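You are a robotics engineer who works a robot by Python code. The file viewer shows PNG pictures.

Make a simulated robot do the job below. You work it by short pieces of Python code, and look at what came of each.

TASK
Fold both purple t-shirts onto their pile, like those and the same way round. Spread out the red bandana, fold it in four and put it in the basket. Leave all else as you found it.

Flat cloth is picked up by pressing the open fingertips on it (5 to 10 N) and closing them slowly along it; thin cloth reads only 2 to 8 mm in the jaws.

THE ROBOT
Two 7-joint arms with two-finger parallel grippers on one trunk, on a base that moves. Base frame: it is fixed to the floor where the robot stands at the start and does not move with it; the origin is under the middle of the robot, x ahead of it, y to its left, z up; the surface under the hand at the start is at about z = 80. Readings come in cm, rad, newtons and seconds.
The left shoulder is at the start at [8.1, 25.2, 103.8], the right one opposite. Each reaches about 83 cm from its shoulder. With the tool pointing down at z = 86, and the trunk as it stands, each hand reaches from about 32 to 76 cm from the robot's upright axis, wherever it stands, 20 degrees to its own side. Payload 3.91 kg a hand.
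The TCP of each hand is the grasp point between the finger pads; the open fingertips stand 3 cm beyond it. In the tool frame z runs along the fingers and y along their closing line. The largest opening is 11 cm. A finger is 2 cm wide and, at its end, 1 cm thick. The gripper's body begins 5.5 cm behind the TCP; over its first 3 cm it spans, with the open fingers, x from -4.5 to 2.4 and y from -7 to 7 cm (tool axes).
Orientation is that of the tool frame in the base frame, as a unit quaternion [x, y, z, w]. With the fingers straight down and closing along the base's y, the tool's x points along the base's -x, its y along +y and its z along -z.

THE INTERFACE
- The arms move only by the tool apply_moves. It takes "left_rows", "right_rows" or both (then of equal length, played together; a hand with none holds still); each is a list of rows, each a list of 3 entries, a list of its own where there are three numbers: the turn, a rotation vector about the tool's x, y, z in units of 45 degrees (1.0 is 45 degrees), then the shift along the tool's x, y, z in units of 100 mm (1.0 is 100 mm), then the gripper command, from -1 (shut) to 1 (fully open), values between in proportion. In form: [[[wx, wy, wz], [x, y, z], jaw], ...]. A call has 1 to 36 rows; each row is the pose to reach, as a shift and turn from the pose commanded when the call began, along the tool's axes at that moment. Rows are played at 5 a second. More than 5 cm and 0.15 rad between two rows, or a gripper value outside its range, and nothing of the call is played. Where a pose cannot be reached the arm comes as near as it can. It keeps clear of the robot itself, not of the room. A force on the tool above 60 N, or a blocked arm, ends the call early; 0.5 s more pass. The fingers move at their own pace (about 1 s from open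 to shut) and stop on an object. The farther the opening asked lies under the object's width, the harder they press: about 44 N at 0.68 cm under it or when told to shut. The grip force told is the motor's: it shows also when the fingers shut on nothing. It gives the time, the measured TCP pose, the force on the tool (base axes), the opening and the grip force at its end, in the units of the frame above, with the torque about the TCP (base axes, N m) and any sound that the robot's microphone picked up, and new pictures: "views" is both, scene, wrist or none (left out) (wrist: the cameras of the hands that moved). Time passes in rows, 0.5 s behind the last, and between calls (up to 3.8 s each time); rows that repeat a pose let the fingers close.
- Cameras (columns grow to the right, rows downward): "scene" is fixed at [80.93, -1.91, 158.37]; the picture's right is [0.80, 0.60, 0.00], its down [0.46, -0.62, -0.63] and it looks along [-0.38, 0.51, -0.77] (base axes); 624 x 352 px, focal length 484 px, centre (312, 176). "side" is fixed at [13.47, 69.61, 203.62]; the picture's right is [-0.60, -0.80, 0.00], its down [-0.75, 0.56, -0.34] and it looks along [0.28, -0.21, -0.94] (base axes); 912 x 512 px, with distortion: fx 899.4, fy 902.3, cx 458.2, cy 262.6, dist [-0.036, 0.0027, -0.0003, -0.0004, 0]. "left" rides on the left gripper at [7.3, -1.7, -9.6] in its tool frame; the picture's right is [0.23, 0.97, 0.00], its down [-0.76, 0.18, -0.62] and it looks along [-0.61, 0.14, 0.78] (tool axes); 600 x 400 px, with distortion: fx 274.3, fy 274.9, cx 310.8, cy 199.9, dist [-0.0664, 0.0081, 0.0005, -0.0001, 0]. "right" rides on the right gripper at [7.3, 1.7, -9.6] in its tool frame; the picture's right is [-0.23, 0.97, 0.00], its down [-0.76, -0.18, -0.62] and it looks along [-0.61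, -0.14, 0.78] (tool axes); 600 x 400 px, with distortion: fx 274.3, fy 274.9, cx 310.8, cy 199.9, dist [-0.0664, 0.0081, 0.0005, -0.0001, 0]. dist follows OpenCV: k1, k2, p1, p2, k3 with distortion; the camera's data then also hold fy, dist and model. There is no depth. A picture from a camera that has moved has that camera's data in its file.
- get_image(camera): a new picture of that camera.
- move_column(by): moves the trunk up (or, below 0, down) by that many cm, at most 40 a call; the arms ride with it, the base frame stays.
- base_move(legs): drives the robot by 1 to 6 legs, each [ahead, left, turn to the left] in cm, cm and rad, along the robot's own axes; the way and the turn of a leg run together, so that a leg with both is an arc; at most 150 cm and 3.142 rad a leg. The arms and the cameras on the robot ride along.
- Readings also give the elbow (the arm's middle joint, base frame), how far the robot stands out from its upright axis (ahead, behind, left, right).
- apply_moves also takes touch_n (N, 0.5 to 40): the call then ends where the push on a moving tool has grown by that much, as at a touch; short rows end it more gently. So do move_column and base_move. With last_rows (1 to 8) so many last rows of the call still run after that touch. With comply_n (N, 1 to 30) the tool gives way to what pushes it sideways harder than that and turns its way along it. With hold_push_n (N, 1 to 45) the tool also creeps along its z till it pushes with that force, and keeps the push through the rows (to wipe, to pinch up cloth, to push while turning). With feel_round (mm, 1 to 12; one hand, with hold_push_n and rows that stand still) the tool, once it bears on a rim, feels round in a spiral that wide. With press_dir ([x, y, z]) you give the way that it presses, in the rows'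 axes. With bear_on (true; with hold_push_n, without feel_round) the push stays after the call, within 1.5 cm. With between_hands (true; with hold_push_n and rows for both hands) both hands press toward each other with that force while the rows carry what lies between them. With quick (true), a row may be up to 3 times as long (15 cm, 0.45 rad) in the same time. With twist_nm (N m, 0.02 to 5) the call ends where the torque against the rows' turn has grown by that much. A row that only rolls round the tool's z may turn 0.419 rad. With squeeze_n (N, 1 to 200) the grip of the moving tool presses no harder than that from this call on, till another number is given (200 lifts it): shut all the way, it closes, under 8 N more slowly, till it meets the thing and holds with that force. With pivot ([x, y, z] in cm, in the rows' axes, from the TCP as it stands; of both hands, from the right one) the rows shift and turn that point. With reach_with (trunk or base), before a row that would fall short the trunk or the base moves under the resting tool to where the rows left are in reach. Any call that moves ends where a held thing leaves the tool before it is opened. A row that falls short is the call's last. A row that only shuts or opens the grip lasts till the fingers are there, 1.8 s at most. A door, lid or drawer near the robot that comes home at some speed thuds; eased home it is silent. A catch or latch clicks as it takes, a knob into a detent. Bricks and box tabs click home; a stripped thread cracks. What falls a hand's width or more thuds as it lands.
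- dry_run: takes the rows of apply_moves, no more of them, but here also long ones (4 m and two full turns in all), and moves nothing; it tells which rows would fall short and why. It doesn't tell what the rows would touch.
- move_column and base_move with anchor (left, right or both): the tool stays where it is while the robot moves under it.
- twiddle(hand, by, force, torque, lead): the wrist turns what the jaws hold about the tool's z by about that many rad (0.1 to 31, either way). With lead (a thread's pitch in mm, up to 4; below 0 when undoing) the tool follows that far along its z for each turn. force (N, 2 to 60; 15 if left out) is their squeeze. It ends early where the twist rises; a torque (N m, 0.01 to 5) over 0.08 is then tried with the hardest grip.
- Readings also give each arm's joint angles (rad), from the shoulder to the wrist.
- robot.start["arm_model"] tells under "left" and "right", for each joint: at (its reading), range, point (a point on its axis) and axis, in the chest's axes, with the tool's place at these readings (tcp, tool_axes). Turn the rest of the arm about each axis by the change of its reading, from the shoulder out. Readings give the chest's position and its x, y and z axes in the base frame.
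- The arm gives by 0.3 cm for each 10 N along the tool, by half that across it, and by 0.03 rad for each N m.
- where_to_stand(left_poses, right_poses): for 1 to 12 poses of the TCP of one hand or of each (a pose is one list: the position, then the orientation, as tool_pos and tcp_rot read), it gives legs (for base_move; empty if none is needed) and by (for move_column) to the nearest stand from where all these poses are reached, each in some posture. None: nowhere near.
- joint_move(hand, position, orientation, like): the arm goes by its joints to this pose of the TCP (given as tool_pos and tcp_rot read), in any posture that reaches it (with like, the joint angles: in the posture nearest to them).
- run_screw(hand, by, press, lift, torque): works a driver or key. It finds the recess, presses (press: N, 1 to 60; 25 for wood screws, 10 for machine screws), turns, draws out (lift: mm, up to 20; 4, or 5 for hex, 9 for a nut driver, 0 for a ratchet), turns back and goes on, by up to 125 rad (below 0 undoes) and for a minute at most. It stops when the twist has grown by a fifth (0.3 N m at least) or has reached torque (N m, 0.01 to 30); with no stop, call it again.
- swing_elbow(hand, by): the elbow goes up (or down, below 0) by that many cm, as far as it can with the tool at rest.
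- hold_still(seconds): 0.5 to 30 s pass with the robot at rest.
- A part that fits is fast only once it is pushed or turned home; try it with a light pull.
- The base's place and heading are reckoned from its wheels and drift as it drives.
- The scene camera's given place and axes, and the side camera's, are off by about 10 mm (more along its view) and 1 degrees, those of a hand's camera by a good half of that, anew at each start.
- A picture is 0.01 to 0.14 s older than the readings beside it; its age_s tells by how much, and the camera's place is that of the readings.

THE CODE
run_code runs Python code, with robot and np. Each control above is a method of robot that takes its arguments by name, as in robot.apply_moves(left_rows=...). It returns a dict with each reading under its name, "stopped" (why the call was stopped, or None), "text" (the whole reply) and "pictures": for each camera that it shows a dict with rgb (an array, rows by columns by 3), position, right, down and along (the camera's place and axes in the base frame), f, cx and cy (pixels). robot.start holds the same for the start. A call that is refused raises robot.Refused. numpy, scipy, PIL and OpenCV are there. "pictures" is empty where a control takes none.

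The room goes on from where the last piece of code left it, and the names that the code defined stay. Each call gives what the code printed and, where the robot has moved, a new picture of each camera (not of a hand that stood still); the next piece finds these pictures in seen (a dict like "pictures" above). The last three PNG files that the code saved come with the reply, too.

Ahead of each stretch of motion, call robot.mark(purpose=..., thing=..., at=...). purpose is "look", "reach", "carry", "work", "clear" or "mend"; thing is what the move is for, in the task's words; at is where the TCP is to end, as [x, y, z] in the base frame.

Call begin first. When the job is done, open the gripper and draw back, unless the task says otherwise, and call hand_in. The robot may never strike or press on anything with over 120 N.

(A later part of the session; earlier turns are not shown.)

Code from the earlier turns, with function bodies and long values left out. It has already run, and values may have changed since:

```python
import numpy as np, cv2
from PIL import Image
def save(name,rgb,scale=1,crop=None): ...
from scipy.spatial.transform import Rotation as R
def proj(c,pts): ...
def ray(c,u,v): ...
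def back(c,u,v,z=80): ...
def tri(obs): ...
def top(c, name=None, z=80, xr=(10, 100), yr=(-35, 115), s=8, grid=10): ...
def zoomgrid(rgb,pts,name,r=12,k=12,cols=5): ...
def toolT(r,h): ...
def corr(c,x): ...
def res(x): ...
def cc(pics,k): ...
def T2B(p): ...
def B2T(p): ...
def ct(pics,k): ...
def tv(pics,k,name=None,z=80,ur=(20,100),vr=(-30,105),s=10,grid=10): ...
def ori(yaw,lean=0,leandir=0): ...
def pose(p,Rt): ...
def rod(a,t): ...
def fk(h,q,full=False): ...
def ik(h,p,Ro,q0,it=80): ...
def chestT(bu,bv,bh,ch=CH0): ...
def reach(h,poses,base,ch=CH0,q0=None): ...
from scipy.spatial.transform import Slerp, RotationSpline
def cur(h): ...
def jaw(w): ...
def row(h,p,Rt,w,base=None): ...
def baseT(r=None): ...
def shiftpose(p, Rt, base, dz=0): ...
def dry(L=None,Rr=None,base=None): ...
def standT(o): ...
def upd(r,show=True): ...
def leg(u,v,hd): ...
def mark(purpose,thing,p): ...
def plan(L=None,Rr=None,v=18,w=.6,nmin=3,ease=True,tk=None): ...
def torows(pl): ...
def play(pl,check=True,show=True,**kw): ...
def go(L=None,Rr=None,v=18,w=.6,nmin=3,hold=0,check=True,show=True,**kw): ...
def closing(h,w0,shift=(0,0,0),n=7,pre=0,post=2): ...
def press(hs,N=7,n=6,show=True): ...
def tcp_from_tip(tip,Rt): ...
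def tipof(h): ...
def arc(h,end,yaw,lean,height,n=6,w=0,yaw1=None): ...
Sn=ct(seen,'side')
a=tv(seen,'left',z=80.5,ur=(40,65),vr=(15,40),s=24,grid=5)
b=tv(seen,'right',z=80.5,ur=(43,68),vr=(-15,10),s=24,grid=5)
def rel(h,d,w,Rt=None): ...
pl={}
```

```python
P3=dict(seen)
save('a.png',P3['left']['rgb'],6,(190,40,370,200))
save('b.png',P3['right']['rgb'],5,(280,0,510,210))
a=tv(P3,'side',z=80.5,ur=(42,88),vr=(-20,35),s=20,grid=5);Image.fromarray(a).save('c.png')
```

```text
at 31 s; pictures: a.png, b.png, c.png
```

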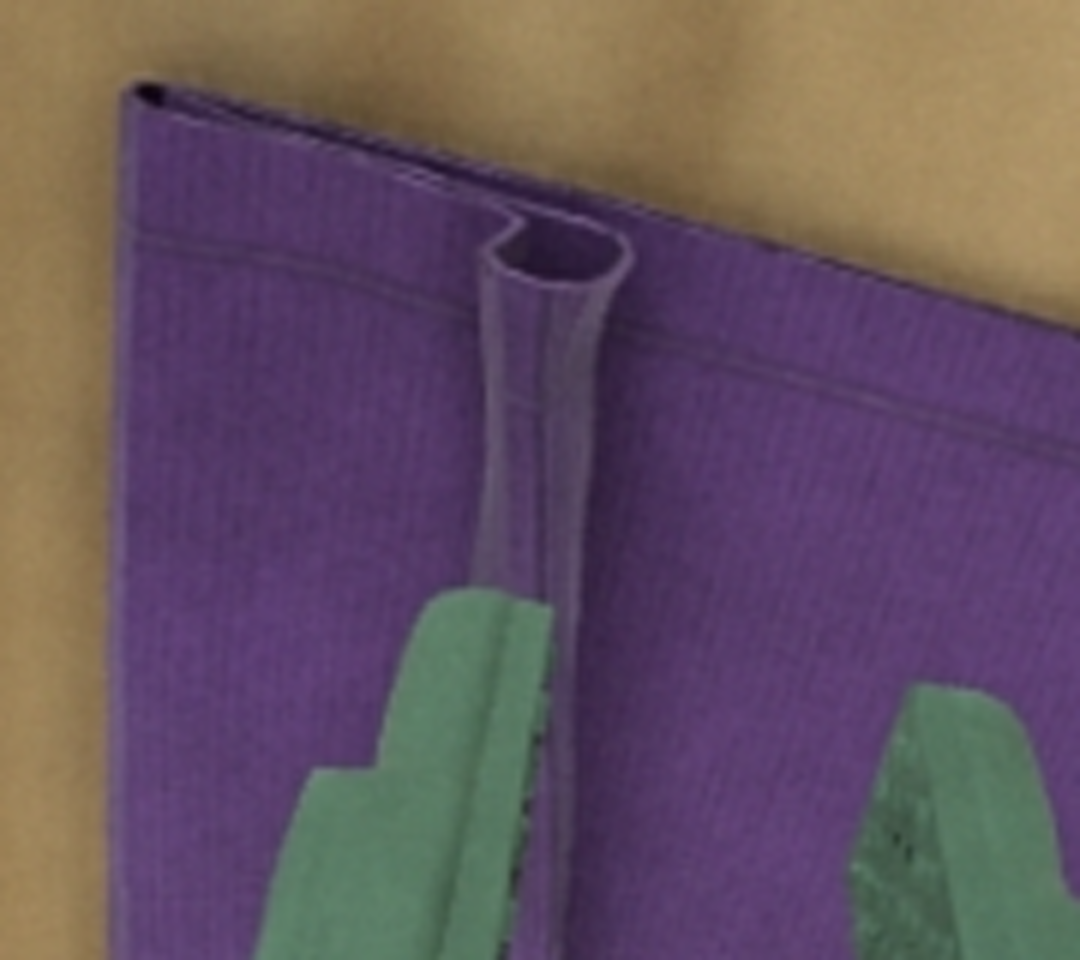

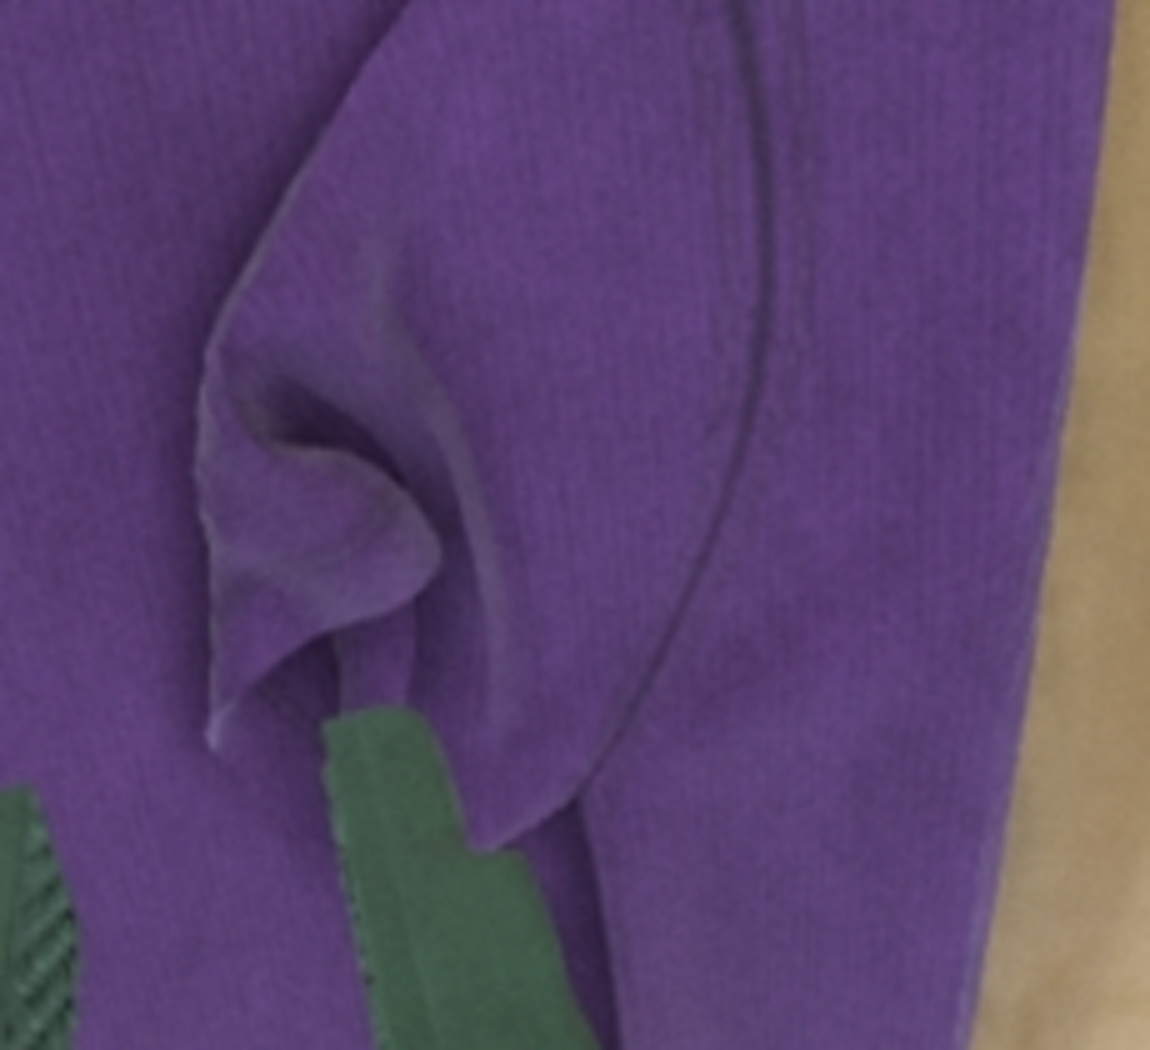

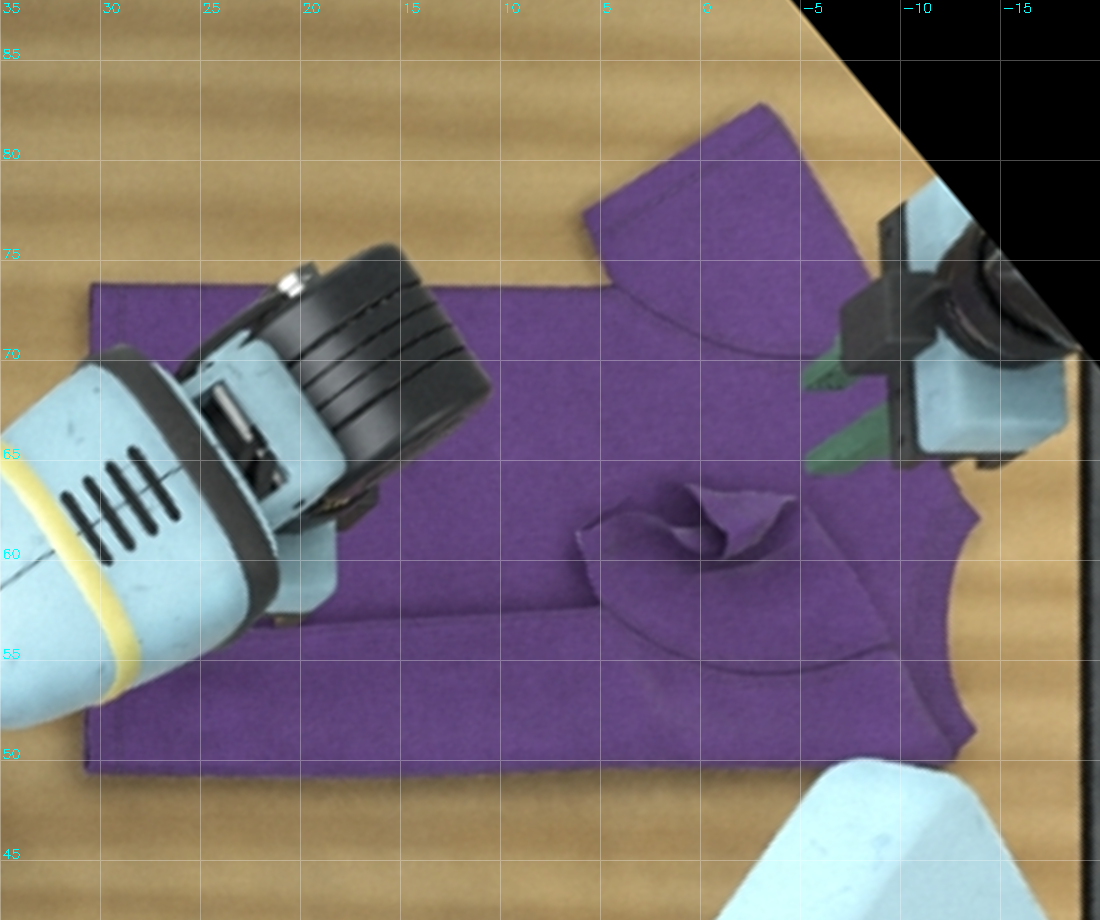

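```python
mark('work','cuff of the flat purple t-shirt',(67,-1.5,84.5))
r=go(Rr=[((59.6,-1.3,87),ori(90),2.9),((59.2,-1.3,84.3),ori(90),2.9),((62,-1.5,84.1),ori(90),2.9),((67.2,-2,84.2),ori(90),2.9),((68.5,-1.5,88),ori(90),3.0)],v=10)
```

```text
t=33.9 stopped=None base=[2.9, 13.3, -0.1]
 left: [57.61, 29.17, 91.91] w=2.84 gf=0.0 F=[0.0, 0.0, 0.0] q=[2.31, 0.55, -1.57, 1.56, 1.77, -1.69, -0.56]
 right: [68.52, -1.5, 88.02] w=2.87 gf=0.1 F=[0.1, -0.1, 0.1] q=[2.26, 0.32, -1.66, 1.04, 1.68, -1.57, -0.85]
  > right joints allow a turn about the tool's z of: [3.84, -2.094]
at 34 s; pictures: scene, right, side
```

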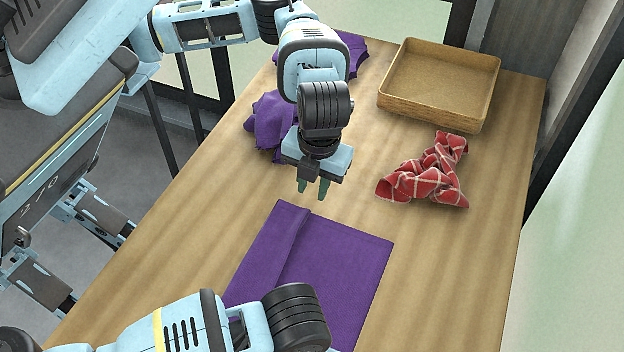

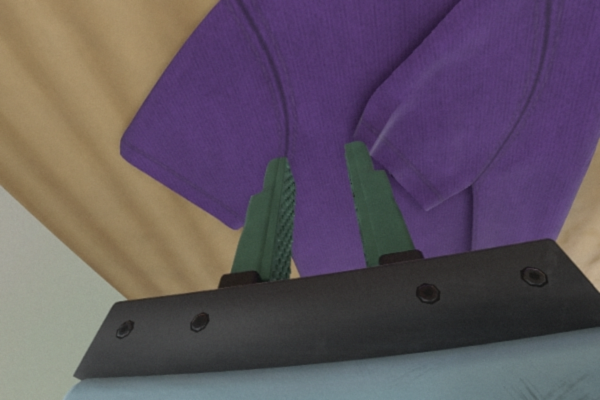

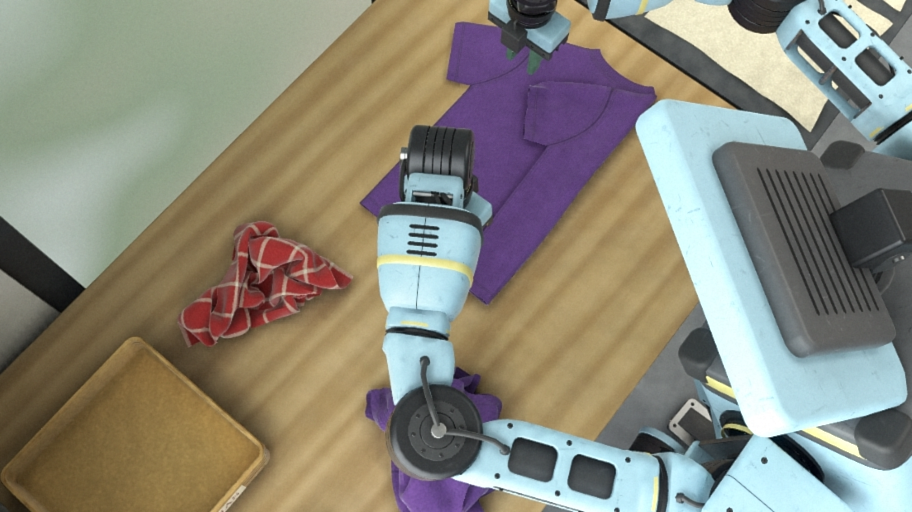

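```python
mark('reach','far side of the flat purple t-shirt',(79,-1,83))
r=upd(robot.base_move(legs=[[9.6,0,0]]))
go(L=[((71.6,29,88),ori(-90),2.8)],Rr=[((79.2,-.8,87),ori(90),3.2)])
```

```text
t=35.3 stopped=None base=[12.1, 12.9, 0.3]
 left: [67.26, 29.17, 91.84] w=2.84 gf=0.1 F=[-0.3, -0.2, 0.1] q=[2.31, 0.55, -1.57, 1.56, 1.77, -1.69, -0.56]
 right: [78.16, -1.53, 87.91] w=2.87 gf=0.1 F=[0.1, 0.2, -0.4] q=[2.26, 0.32, -1.66, 1.04, 1.68, -1.57, -0.85]
t=36.4 stopped=None base=[12.1, 12.9, 0.3]
 left: [71.55, 28.98, 88.02] w=2.84 gf=0.0 F=[0.0, -0.2, 0.0] q=[2.24, 0.49, -1.6, 1.43, 1.64, -1.6, -0.64]
 right: [79.18, -0.78, 87.04] w=3.17 gf=0.1 F=[-0.2, -0.0, -0.1] q=[2.24, 0.27, -1.66, 0.95, 1.67, -1.56, -0.89]
  > left joints allow a turn about the tool's z of: [2.269, -3.665]
  > right joints allow a turn about the tool's z of: [3.84, -2.094]
at 36 s; pictures: scene, right, left, side
```

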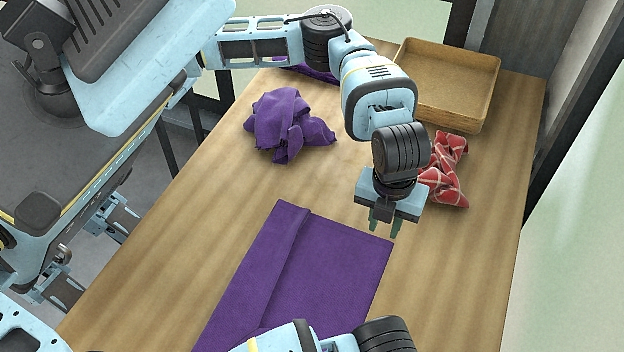

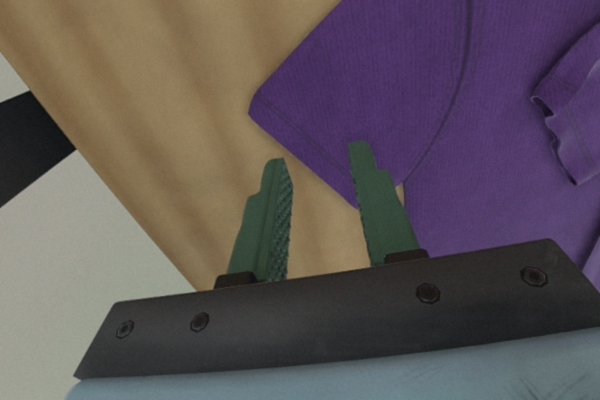

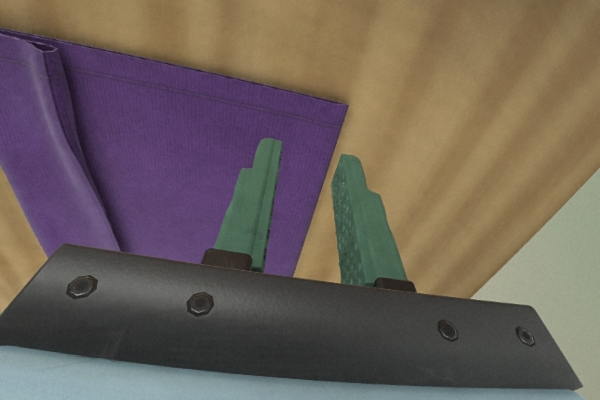

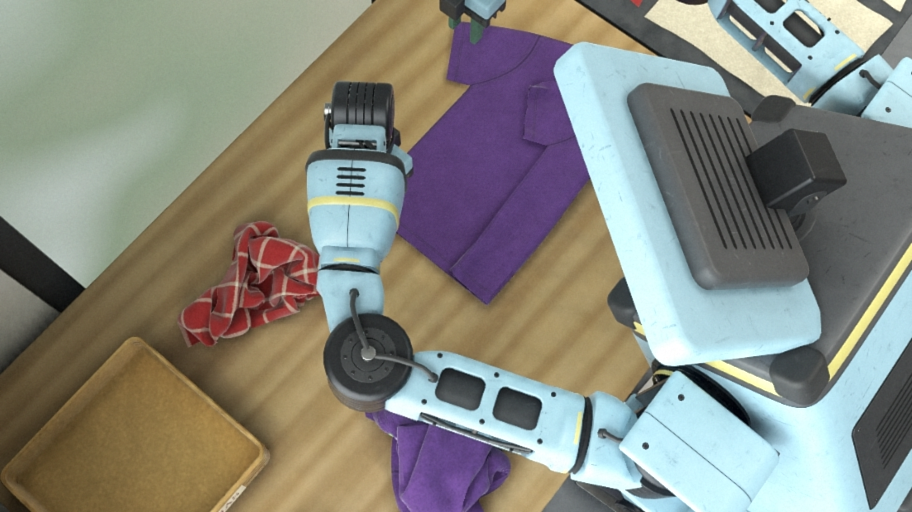

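```python
P4=dict(seen)
a=tv(P4,'left',z=80.1,ur=(52,82),vr=(12,37),s=24,grid=5);b=tv(P4,'right',z=80.4,ur=(57,87),vr=(-15,10),s=24,grid=5)
Image.fromarray(np.hstack([a,b])).save('a.png')
print(back(ct(P4,'left'),348,105,80.1),back(ct(P4,'right'),247,112,80.4))
tv(P4,'side','b.png',z=80.3,ur=(42,88),vr=(-20,35),s=20,grid=5);
```

```text
[73.78854104 30.81970488 80.1       ] [82.90318626 -3.12360994 80.4       ]
at 36 s; pictures: a.png, b.png
```

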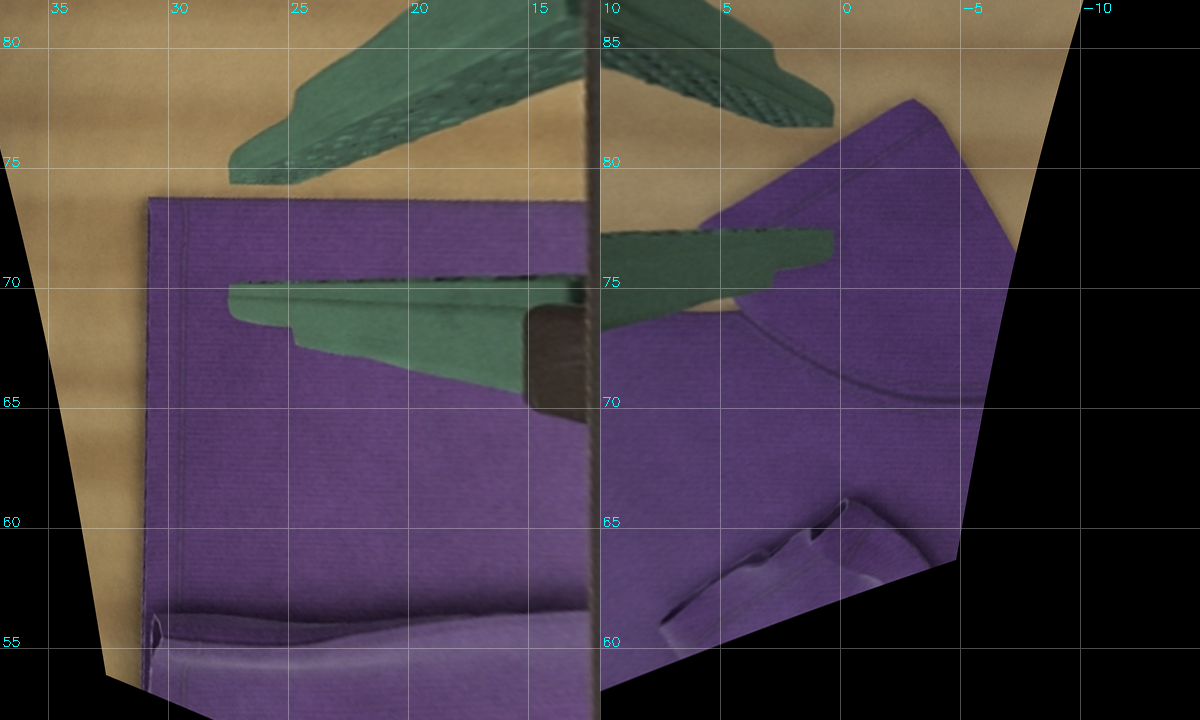

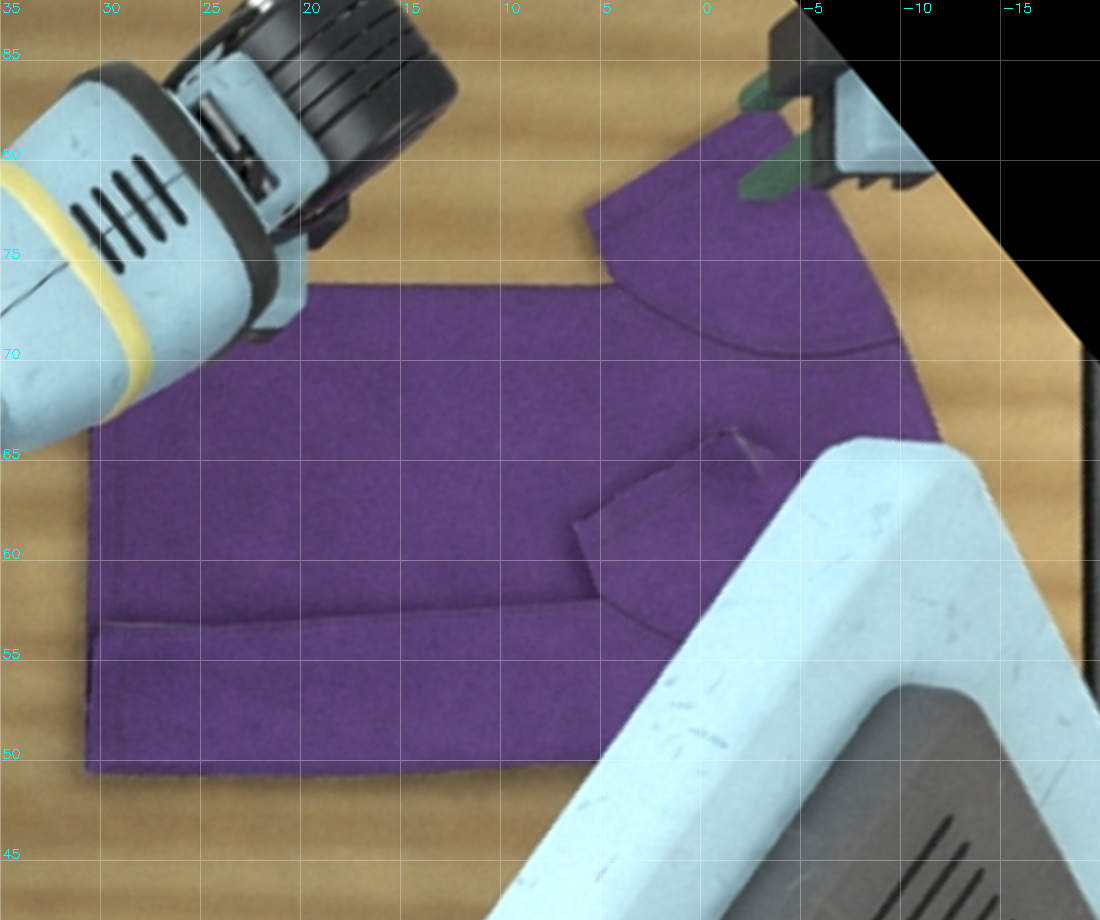

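```python
go(L=[((72.1,29.2,85),ori(-90),2.5),((72.1,29.2,83.5),ori(-90),2.5)],Rr=[((79.3,-.7,85),ori(90),3.1),((79.3,-.7,83.9),ori(90),3.1)],v=10,show=False)
r=press(['left','right'],7,5)
r=play({'left':closing('left',2.5,(-1.15,0,0),n=6,post=3),'right':closing('right',3.1,(-1.4,0,0),n=6,post=3)},check=False,hold_push_n=7)
```

```text
t=39.4 stopped=None base=[12.1, 12.9, 0.3]
 left: [72.1, 29.21, 82.62] w=2.54 gf=0.7 F=[-1.2, 0.5, 7.8] q=[2.17, 0.49, -1.64, 1.41, 1.58, -1.5, -0.65]
 right: [79.35, -0.68, 83.18] w=2.9 gf=0.8 F=[0.1, -0.5, 6.7] q=[2.17, 0.26, -1.66, 0.93, 1.64, -1.51, -0.91]
  > left joints allow a turn about the tool's z of: [2.269, -3.665]
  > right joints allow a turn about the tool's z of: [3.84, -2.094]
t=41.3 stopped=None base=[12.1, 12.9, 0.3]
 left: [71.05, 29.19, 82.65] w=0.0 gf=0.8 F=[1.8, -0.4, 6.6] q=[2.17, 0.52, -1.64, 1.48, 1.57, -1.49, -0.61]
 right: [77.94, -0.65, 83.21] w=0.43 gf=10.6 F=[0.9, -0.2, 6.9] q=[2.18, 0.31, -1.66, 1.05, 1.62, -1.51, -0.84]
  > left joints allow a turn about the tool's z of: [2.269, -3.491]
  > right joints allow a turn about the tool's z of: [3.84, -2.094]
at 41 s; pictures: scene, right, left, side
```

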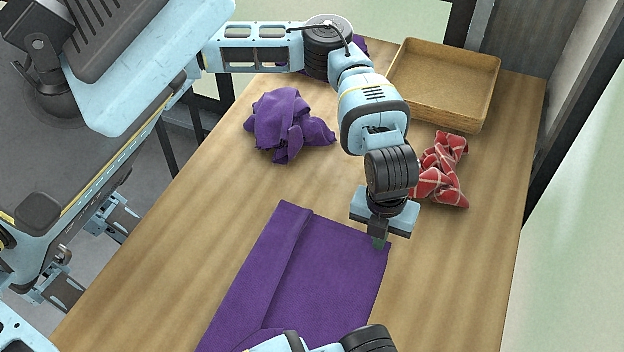

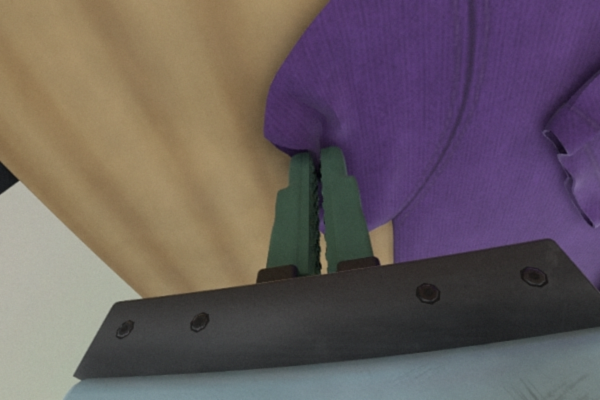

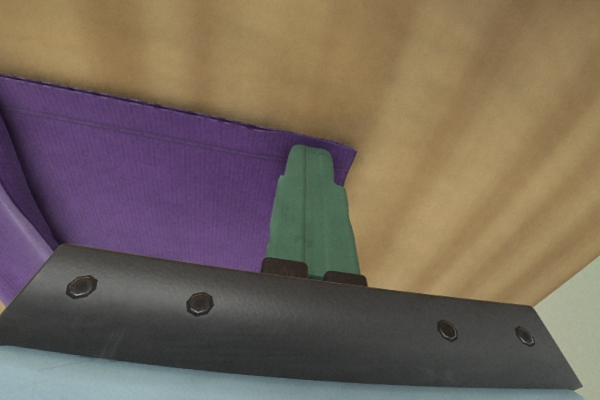

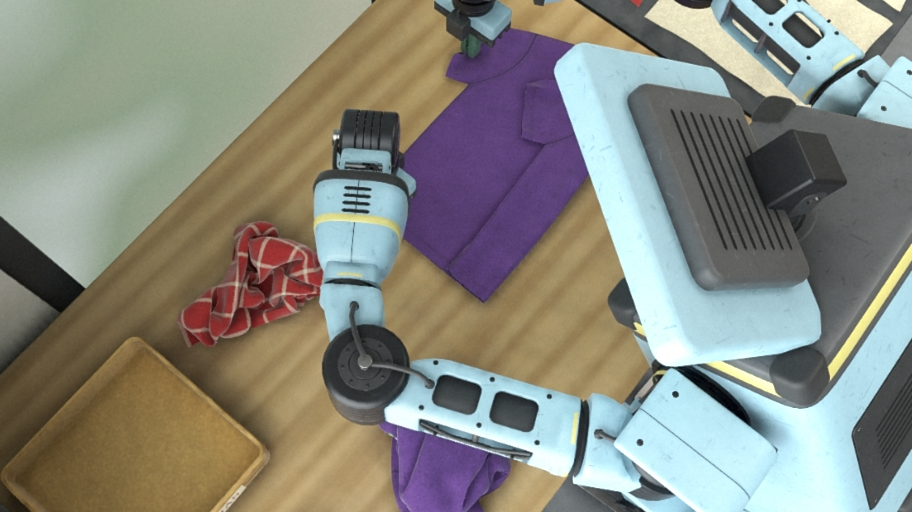

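```python
e=back(ct(seen,'left'),357,151,79.9);print(e)
mark('mend','far hem corner of the flat purple t-shirt',(71.4,29.1,82.7))
uc=e[0]-.75-1.6
go(L=[((71.1,29.2,83.8),ori(-90),.6),((uc,29.1,83.9),ori(-90),3.2),((uc,29.1,83.4),ori(-90),3.2)],v=5,hold=1,show=False)
r=press(['left'],7.5,5)
r=play({'left':closing('left',3.2,(-.6,0,0),n=8,post=3)},check=False,hold_push_n=7.5)
```

```text
[73.34027127 30.62758384 79.9       ]
t=43.6 stopped=None base=[12.1, 12.9, 0.3]
 left: [70.88, 29.11, 82.62] w=3.17 gf=0.0 F=[-0.0, 0.4, 7.2] q=[2.16, 0.51, -1.63, 1.46, 1.58, -1.52, -0.61]
 right: [77.93, -0.65, 83.21] w=0.4 gf=10.2 F=[1.3, -0.3, 6.7] q=[2.18, 0.31, -1.66, 1.05, 1.62, -1.51, -0.84]
  > left joints allow a turn about the tool's z of: [2.269, -3.491]
t=47.6 stopped=None base=[12.1, 12.9, 0.3]
 left: [70.41, 29.08, 82.63] w=0.2 gf=43.7 F=[0.5, 0.2, 7.3] q=[2.16, 0.52, -1.63, 1.49, 1.58, -1.52, -0.6]
 right: [77.93, -0.65, 83.21] w=0.4 gf=10.2 F=[1.2, -0.4, 6.7] q=[2.18, 0.31, -1.66, 1.05, 1.62, -1.51, -0.84]
  > left joints allow a turn about the tool's z of: [2.269, -3.491]
at 48 s; pictures: scene, left, side
```

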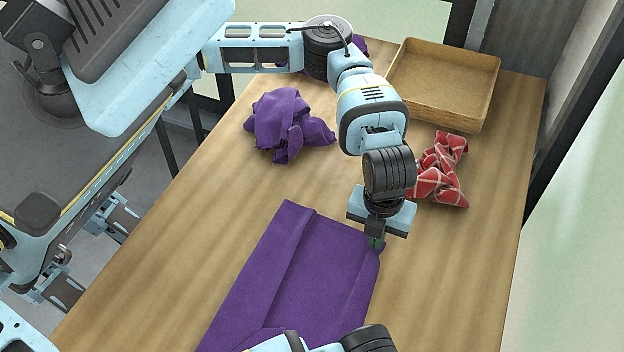

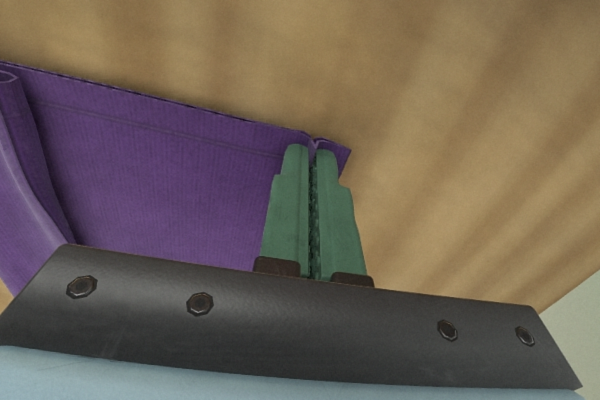

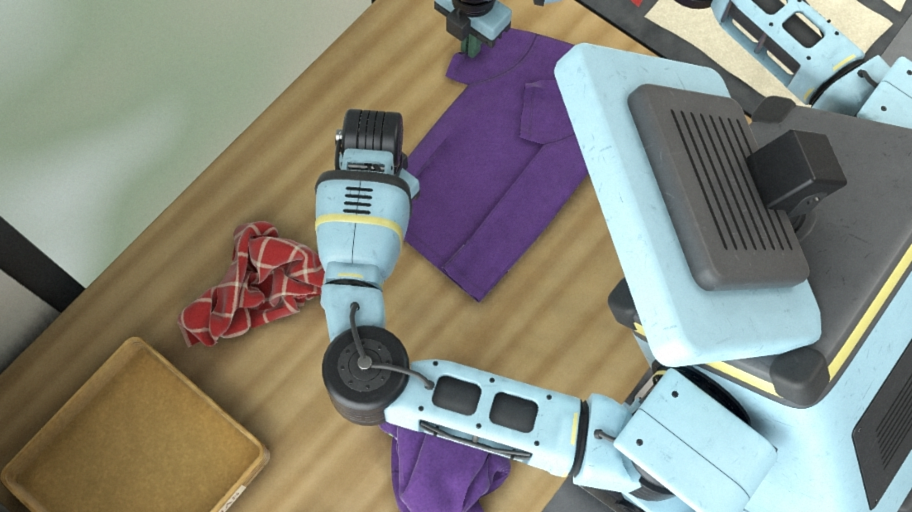

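```python
Sn=ct(seen,'side');print([back(Sn,u,v,80.3).round(1).tolist() for u,v in [(478.5,301),(530,240),(585,180),(467,85)]])
mark('work','far side of the flat purple t-shirt',(63,29,84))
r=go(L=arc('left',(65.0,29.2,81.2),-90,35,2.0),Rr=arc('right',(58.8,-.7,82.0),90,28,8.0),v=12,hold=1)
```

```text
[[50.6, 31.0, 80.3], [50.7, 18.9, 80.3], [50.2, 6.0, 80.3], [74.2, 4.6, 80.3]]
t=50.5 stopped=None base=[12.1, 12.9, 0.3]
 left: [63.24, 29.26, 83.3] w=0.2 gf=43.7 F=[0.3, -0.2, 0.4] q=[2.17, 0.76, -1.74, 2.23, 0.88, -1.4, -0.0]
 right: [57.34, -0.75, 84.35] w=0.4 gf=8.7 F=[-0.3, -0.3, 0.2] q=[2.27, 0.72, -1.76, 2.36, 1.05, -1.47, 0.13]
  > left joints allow a turn about the tool's z of: [3.491, -4.014]
  > right joints allow a turn about the tool's z of: [3.316, -3.491]
at 51 s; pictures: scene, right, left, side
```

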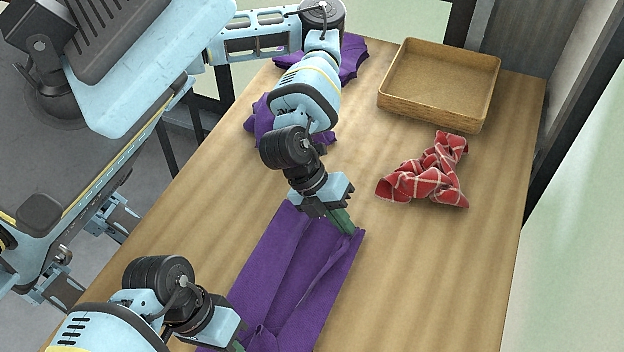

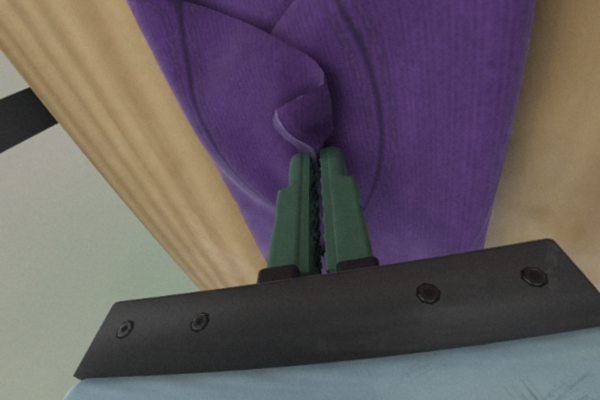

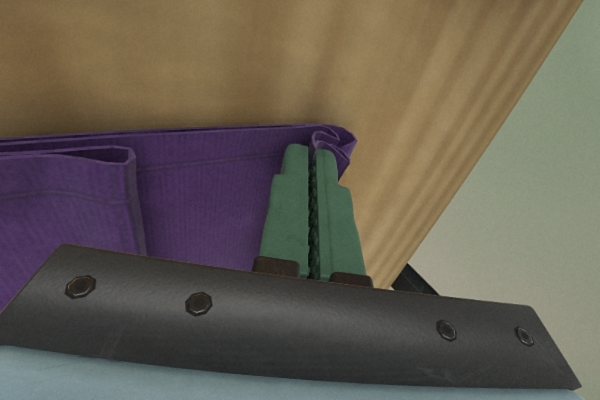

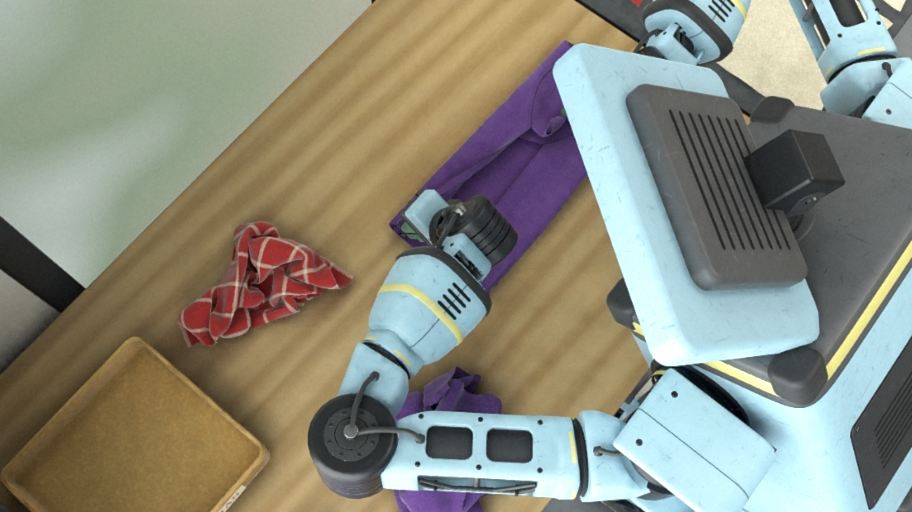

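```python
P5=dict(seen)
tv(P5,'side','a.png',z=80.5,ur=(42,78),vr=(-20,38),s=20,grid=5)
save('b.png',P5['left']['rgb'],6,(230,100,400,220))
tv(P5,'scene','c.png',z=80.5,ur=(42,78),vr=(-5,38),s=20,grid=5);
```

```text
at 51 s; pictures: a.png, b.png, c.png
```

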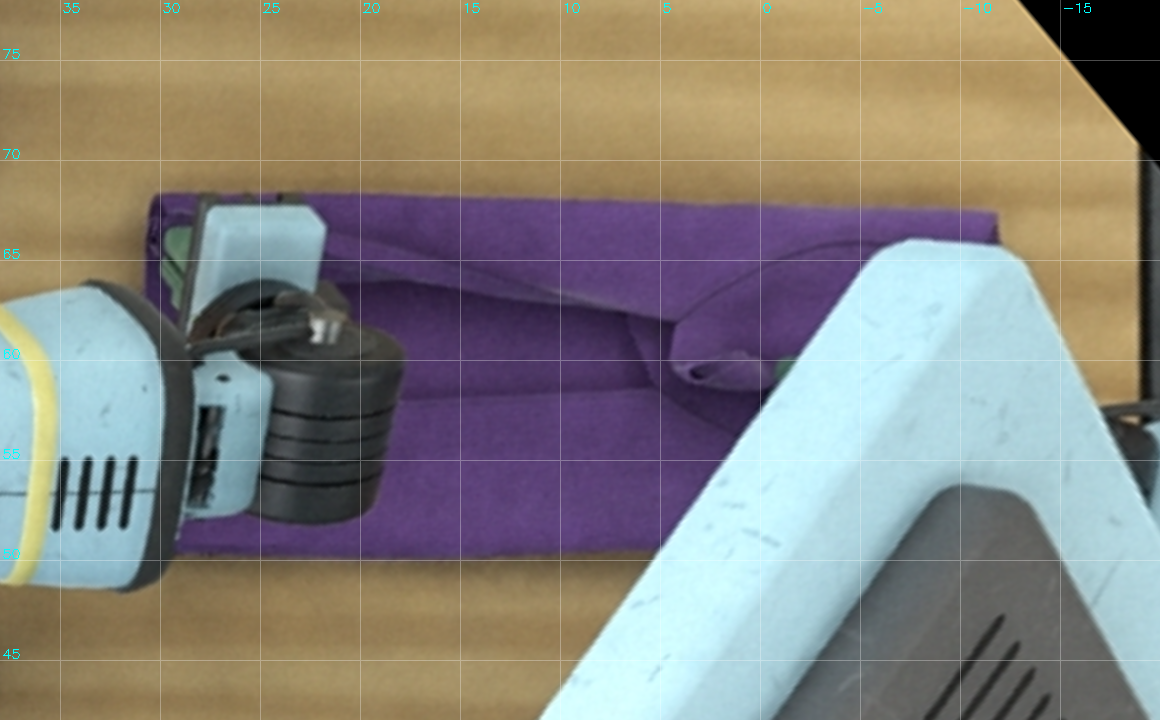

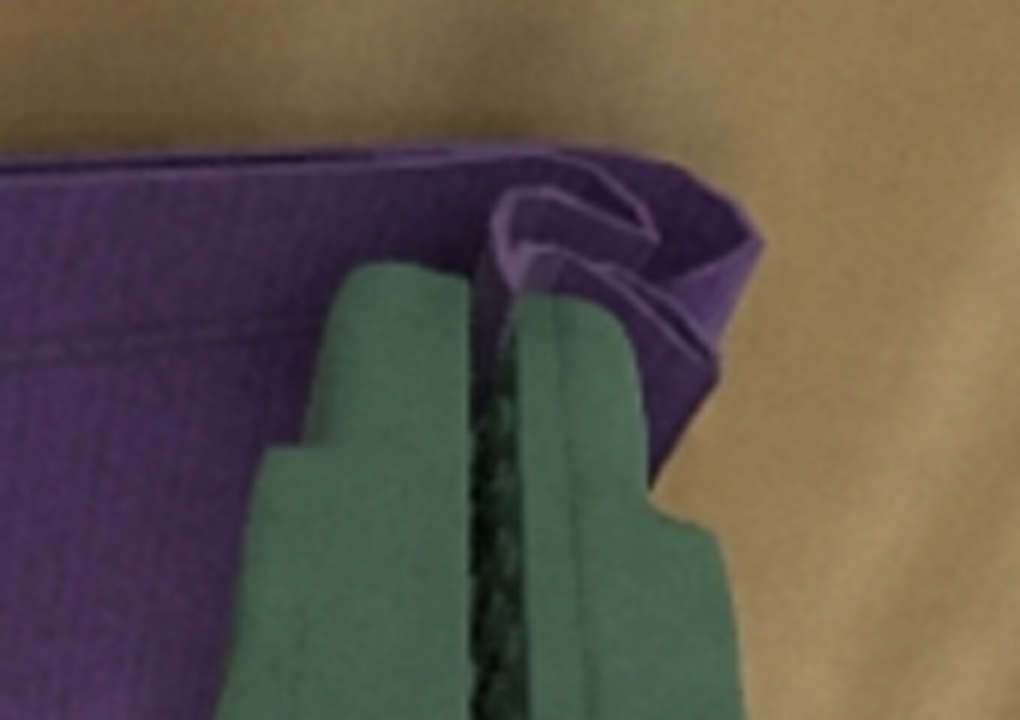

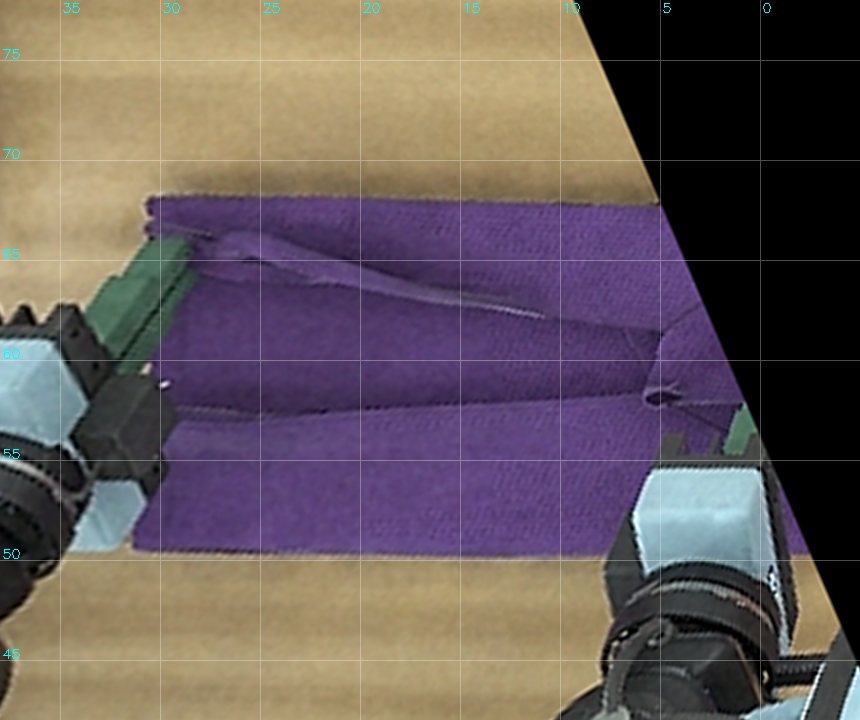

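```python
def tp(tip,yaw,lean,dirn,w):
    Rt=ori(yaw,lean,dirn);return (tcp_from_tip(tip,Rt),Rt,w)
print(tipof('left'),tipof('right'))
mark('clear','flat purple t-shirt',(55,29,89))
r=go(L=[tp((63.9,29.2,81.0),-90,28,180,0),tp((63.0,29.2,81.0),-90,12,180,1.8),tp((62.0,29.2,80.6),-90,0,180,2.2),tp((57.8,29.2,80.7),-90,0,180,2.2),tp((56,29,86),-90,0,180,2.6)],
     Rr=[tp((58.7,-.7,81.9),90,22,180,0),tp((57.8,-.7,81.8),90,10,180,1.8),tp((56.5,-.9,81.6),90,0,180,2.2),tp((50.8,-1.6,81.6),90,0,180,2.2),tp((50,-3,87),90,0,180,3)],v=6,w=.45)
```

```text
[64.92855433 29.22858853 80.82188747] [58.73235362 -0.732304   81.69105556]
t=55.2 stopped=None base=[12.1, 12.9, 0.3]
 left: [55.94, 29.07, 88.94] w=2.51 gf=0.1 F=[-0.2, 0.0, 0.0] q=[2.28, 0.73, -1.57, 2.11, 1.69, -1.59, -0.19]
 right: [49.95, -3.0, 89.94] w=2.97 gf=0.0 F=[0.1, -0.0, -0.1] q=[2.36, 0.8, -1.6, 2.33, 1.75, -1.57, -0.05]
  > left joints allow a turn about the tool's z of: [2.793, -3.142]
  > right joints allow a turn about the tool's z of: [3.142, -2.967]
at 55 s; pictures: scene, right, left, side
```

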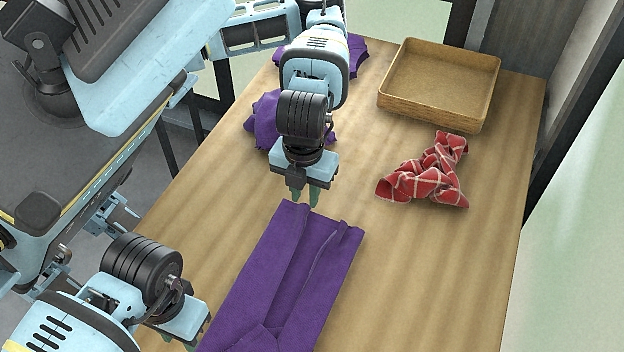

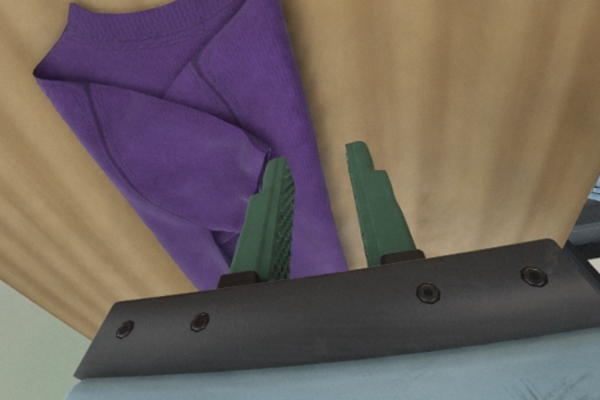

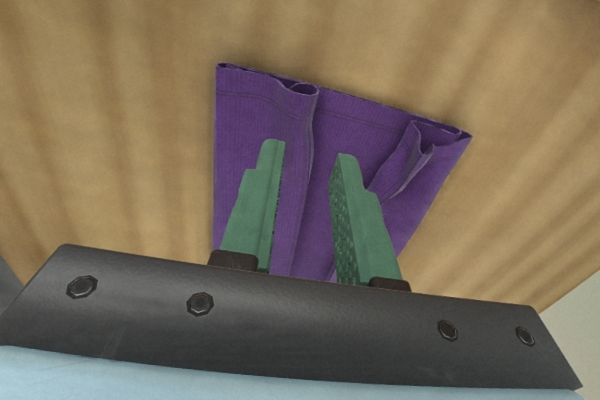

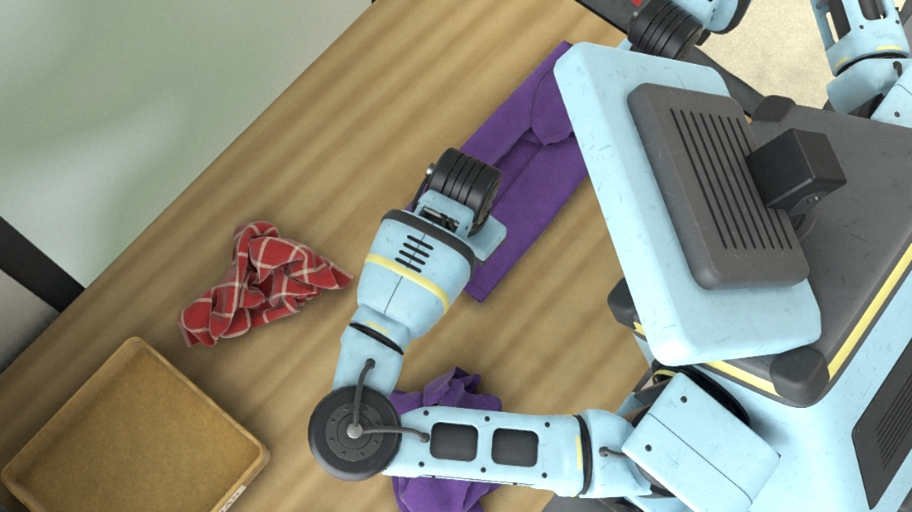

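```python
P6=dict(seen)
save('a.png',P6['left']['rgb'],4,(190,40,500,260))
tv(P6,'right','b.png',z=80.7,ur=(45,73),vr=(-18,14),s=28,grid=5)
tv(P6,'scene','c.png',z=80.5,ur=(42,78),vr=(-5,38),s=20,grid=5);
```

```text
at 55 s; pictures: a.png, b.png, c.png
```

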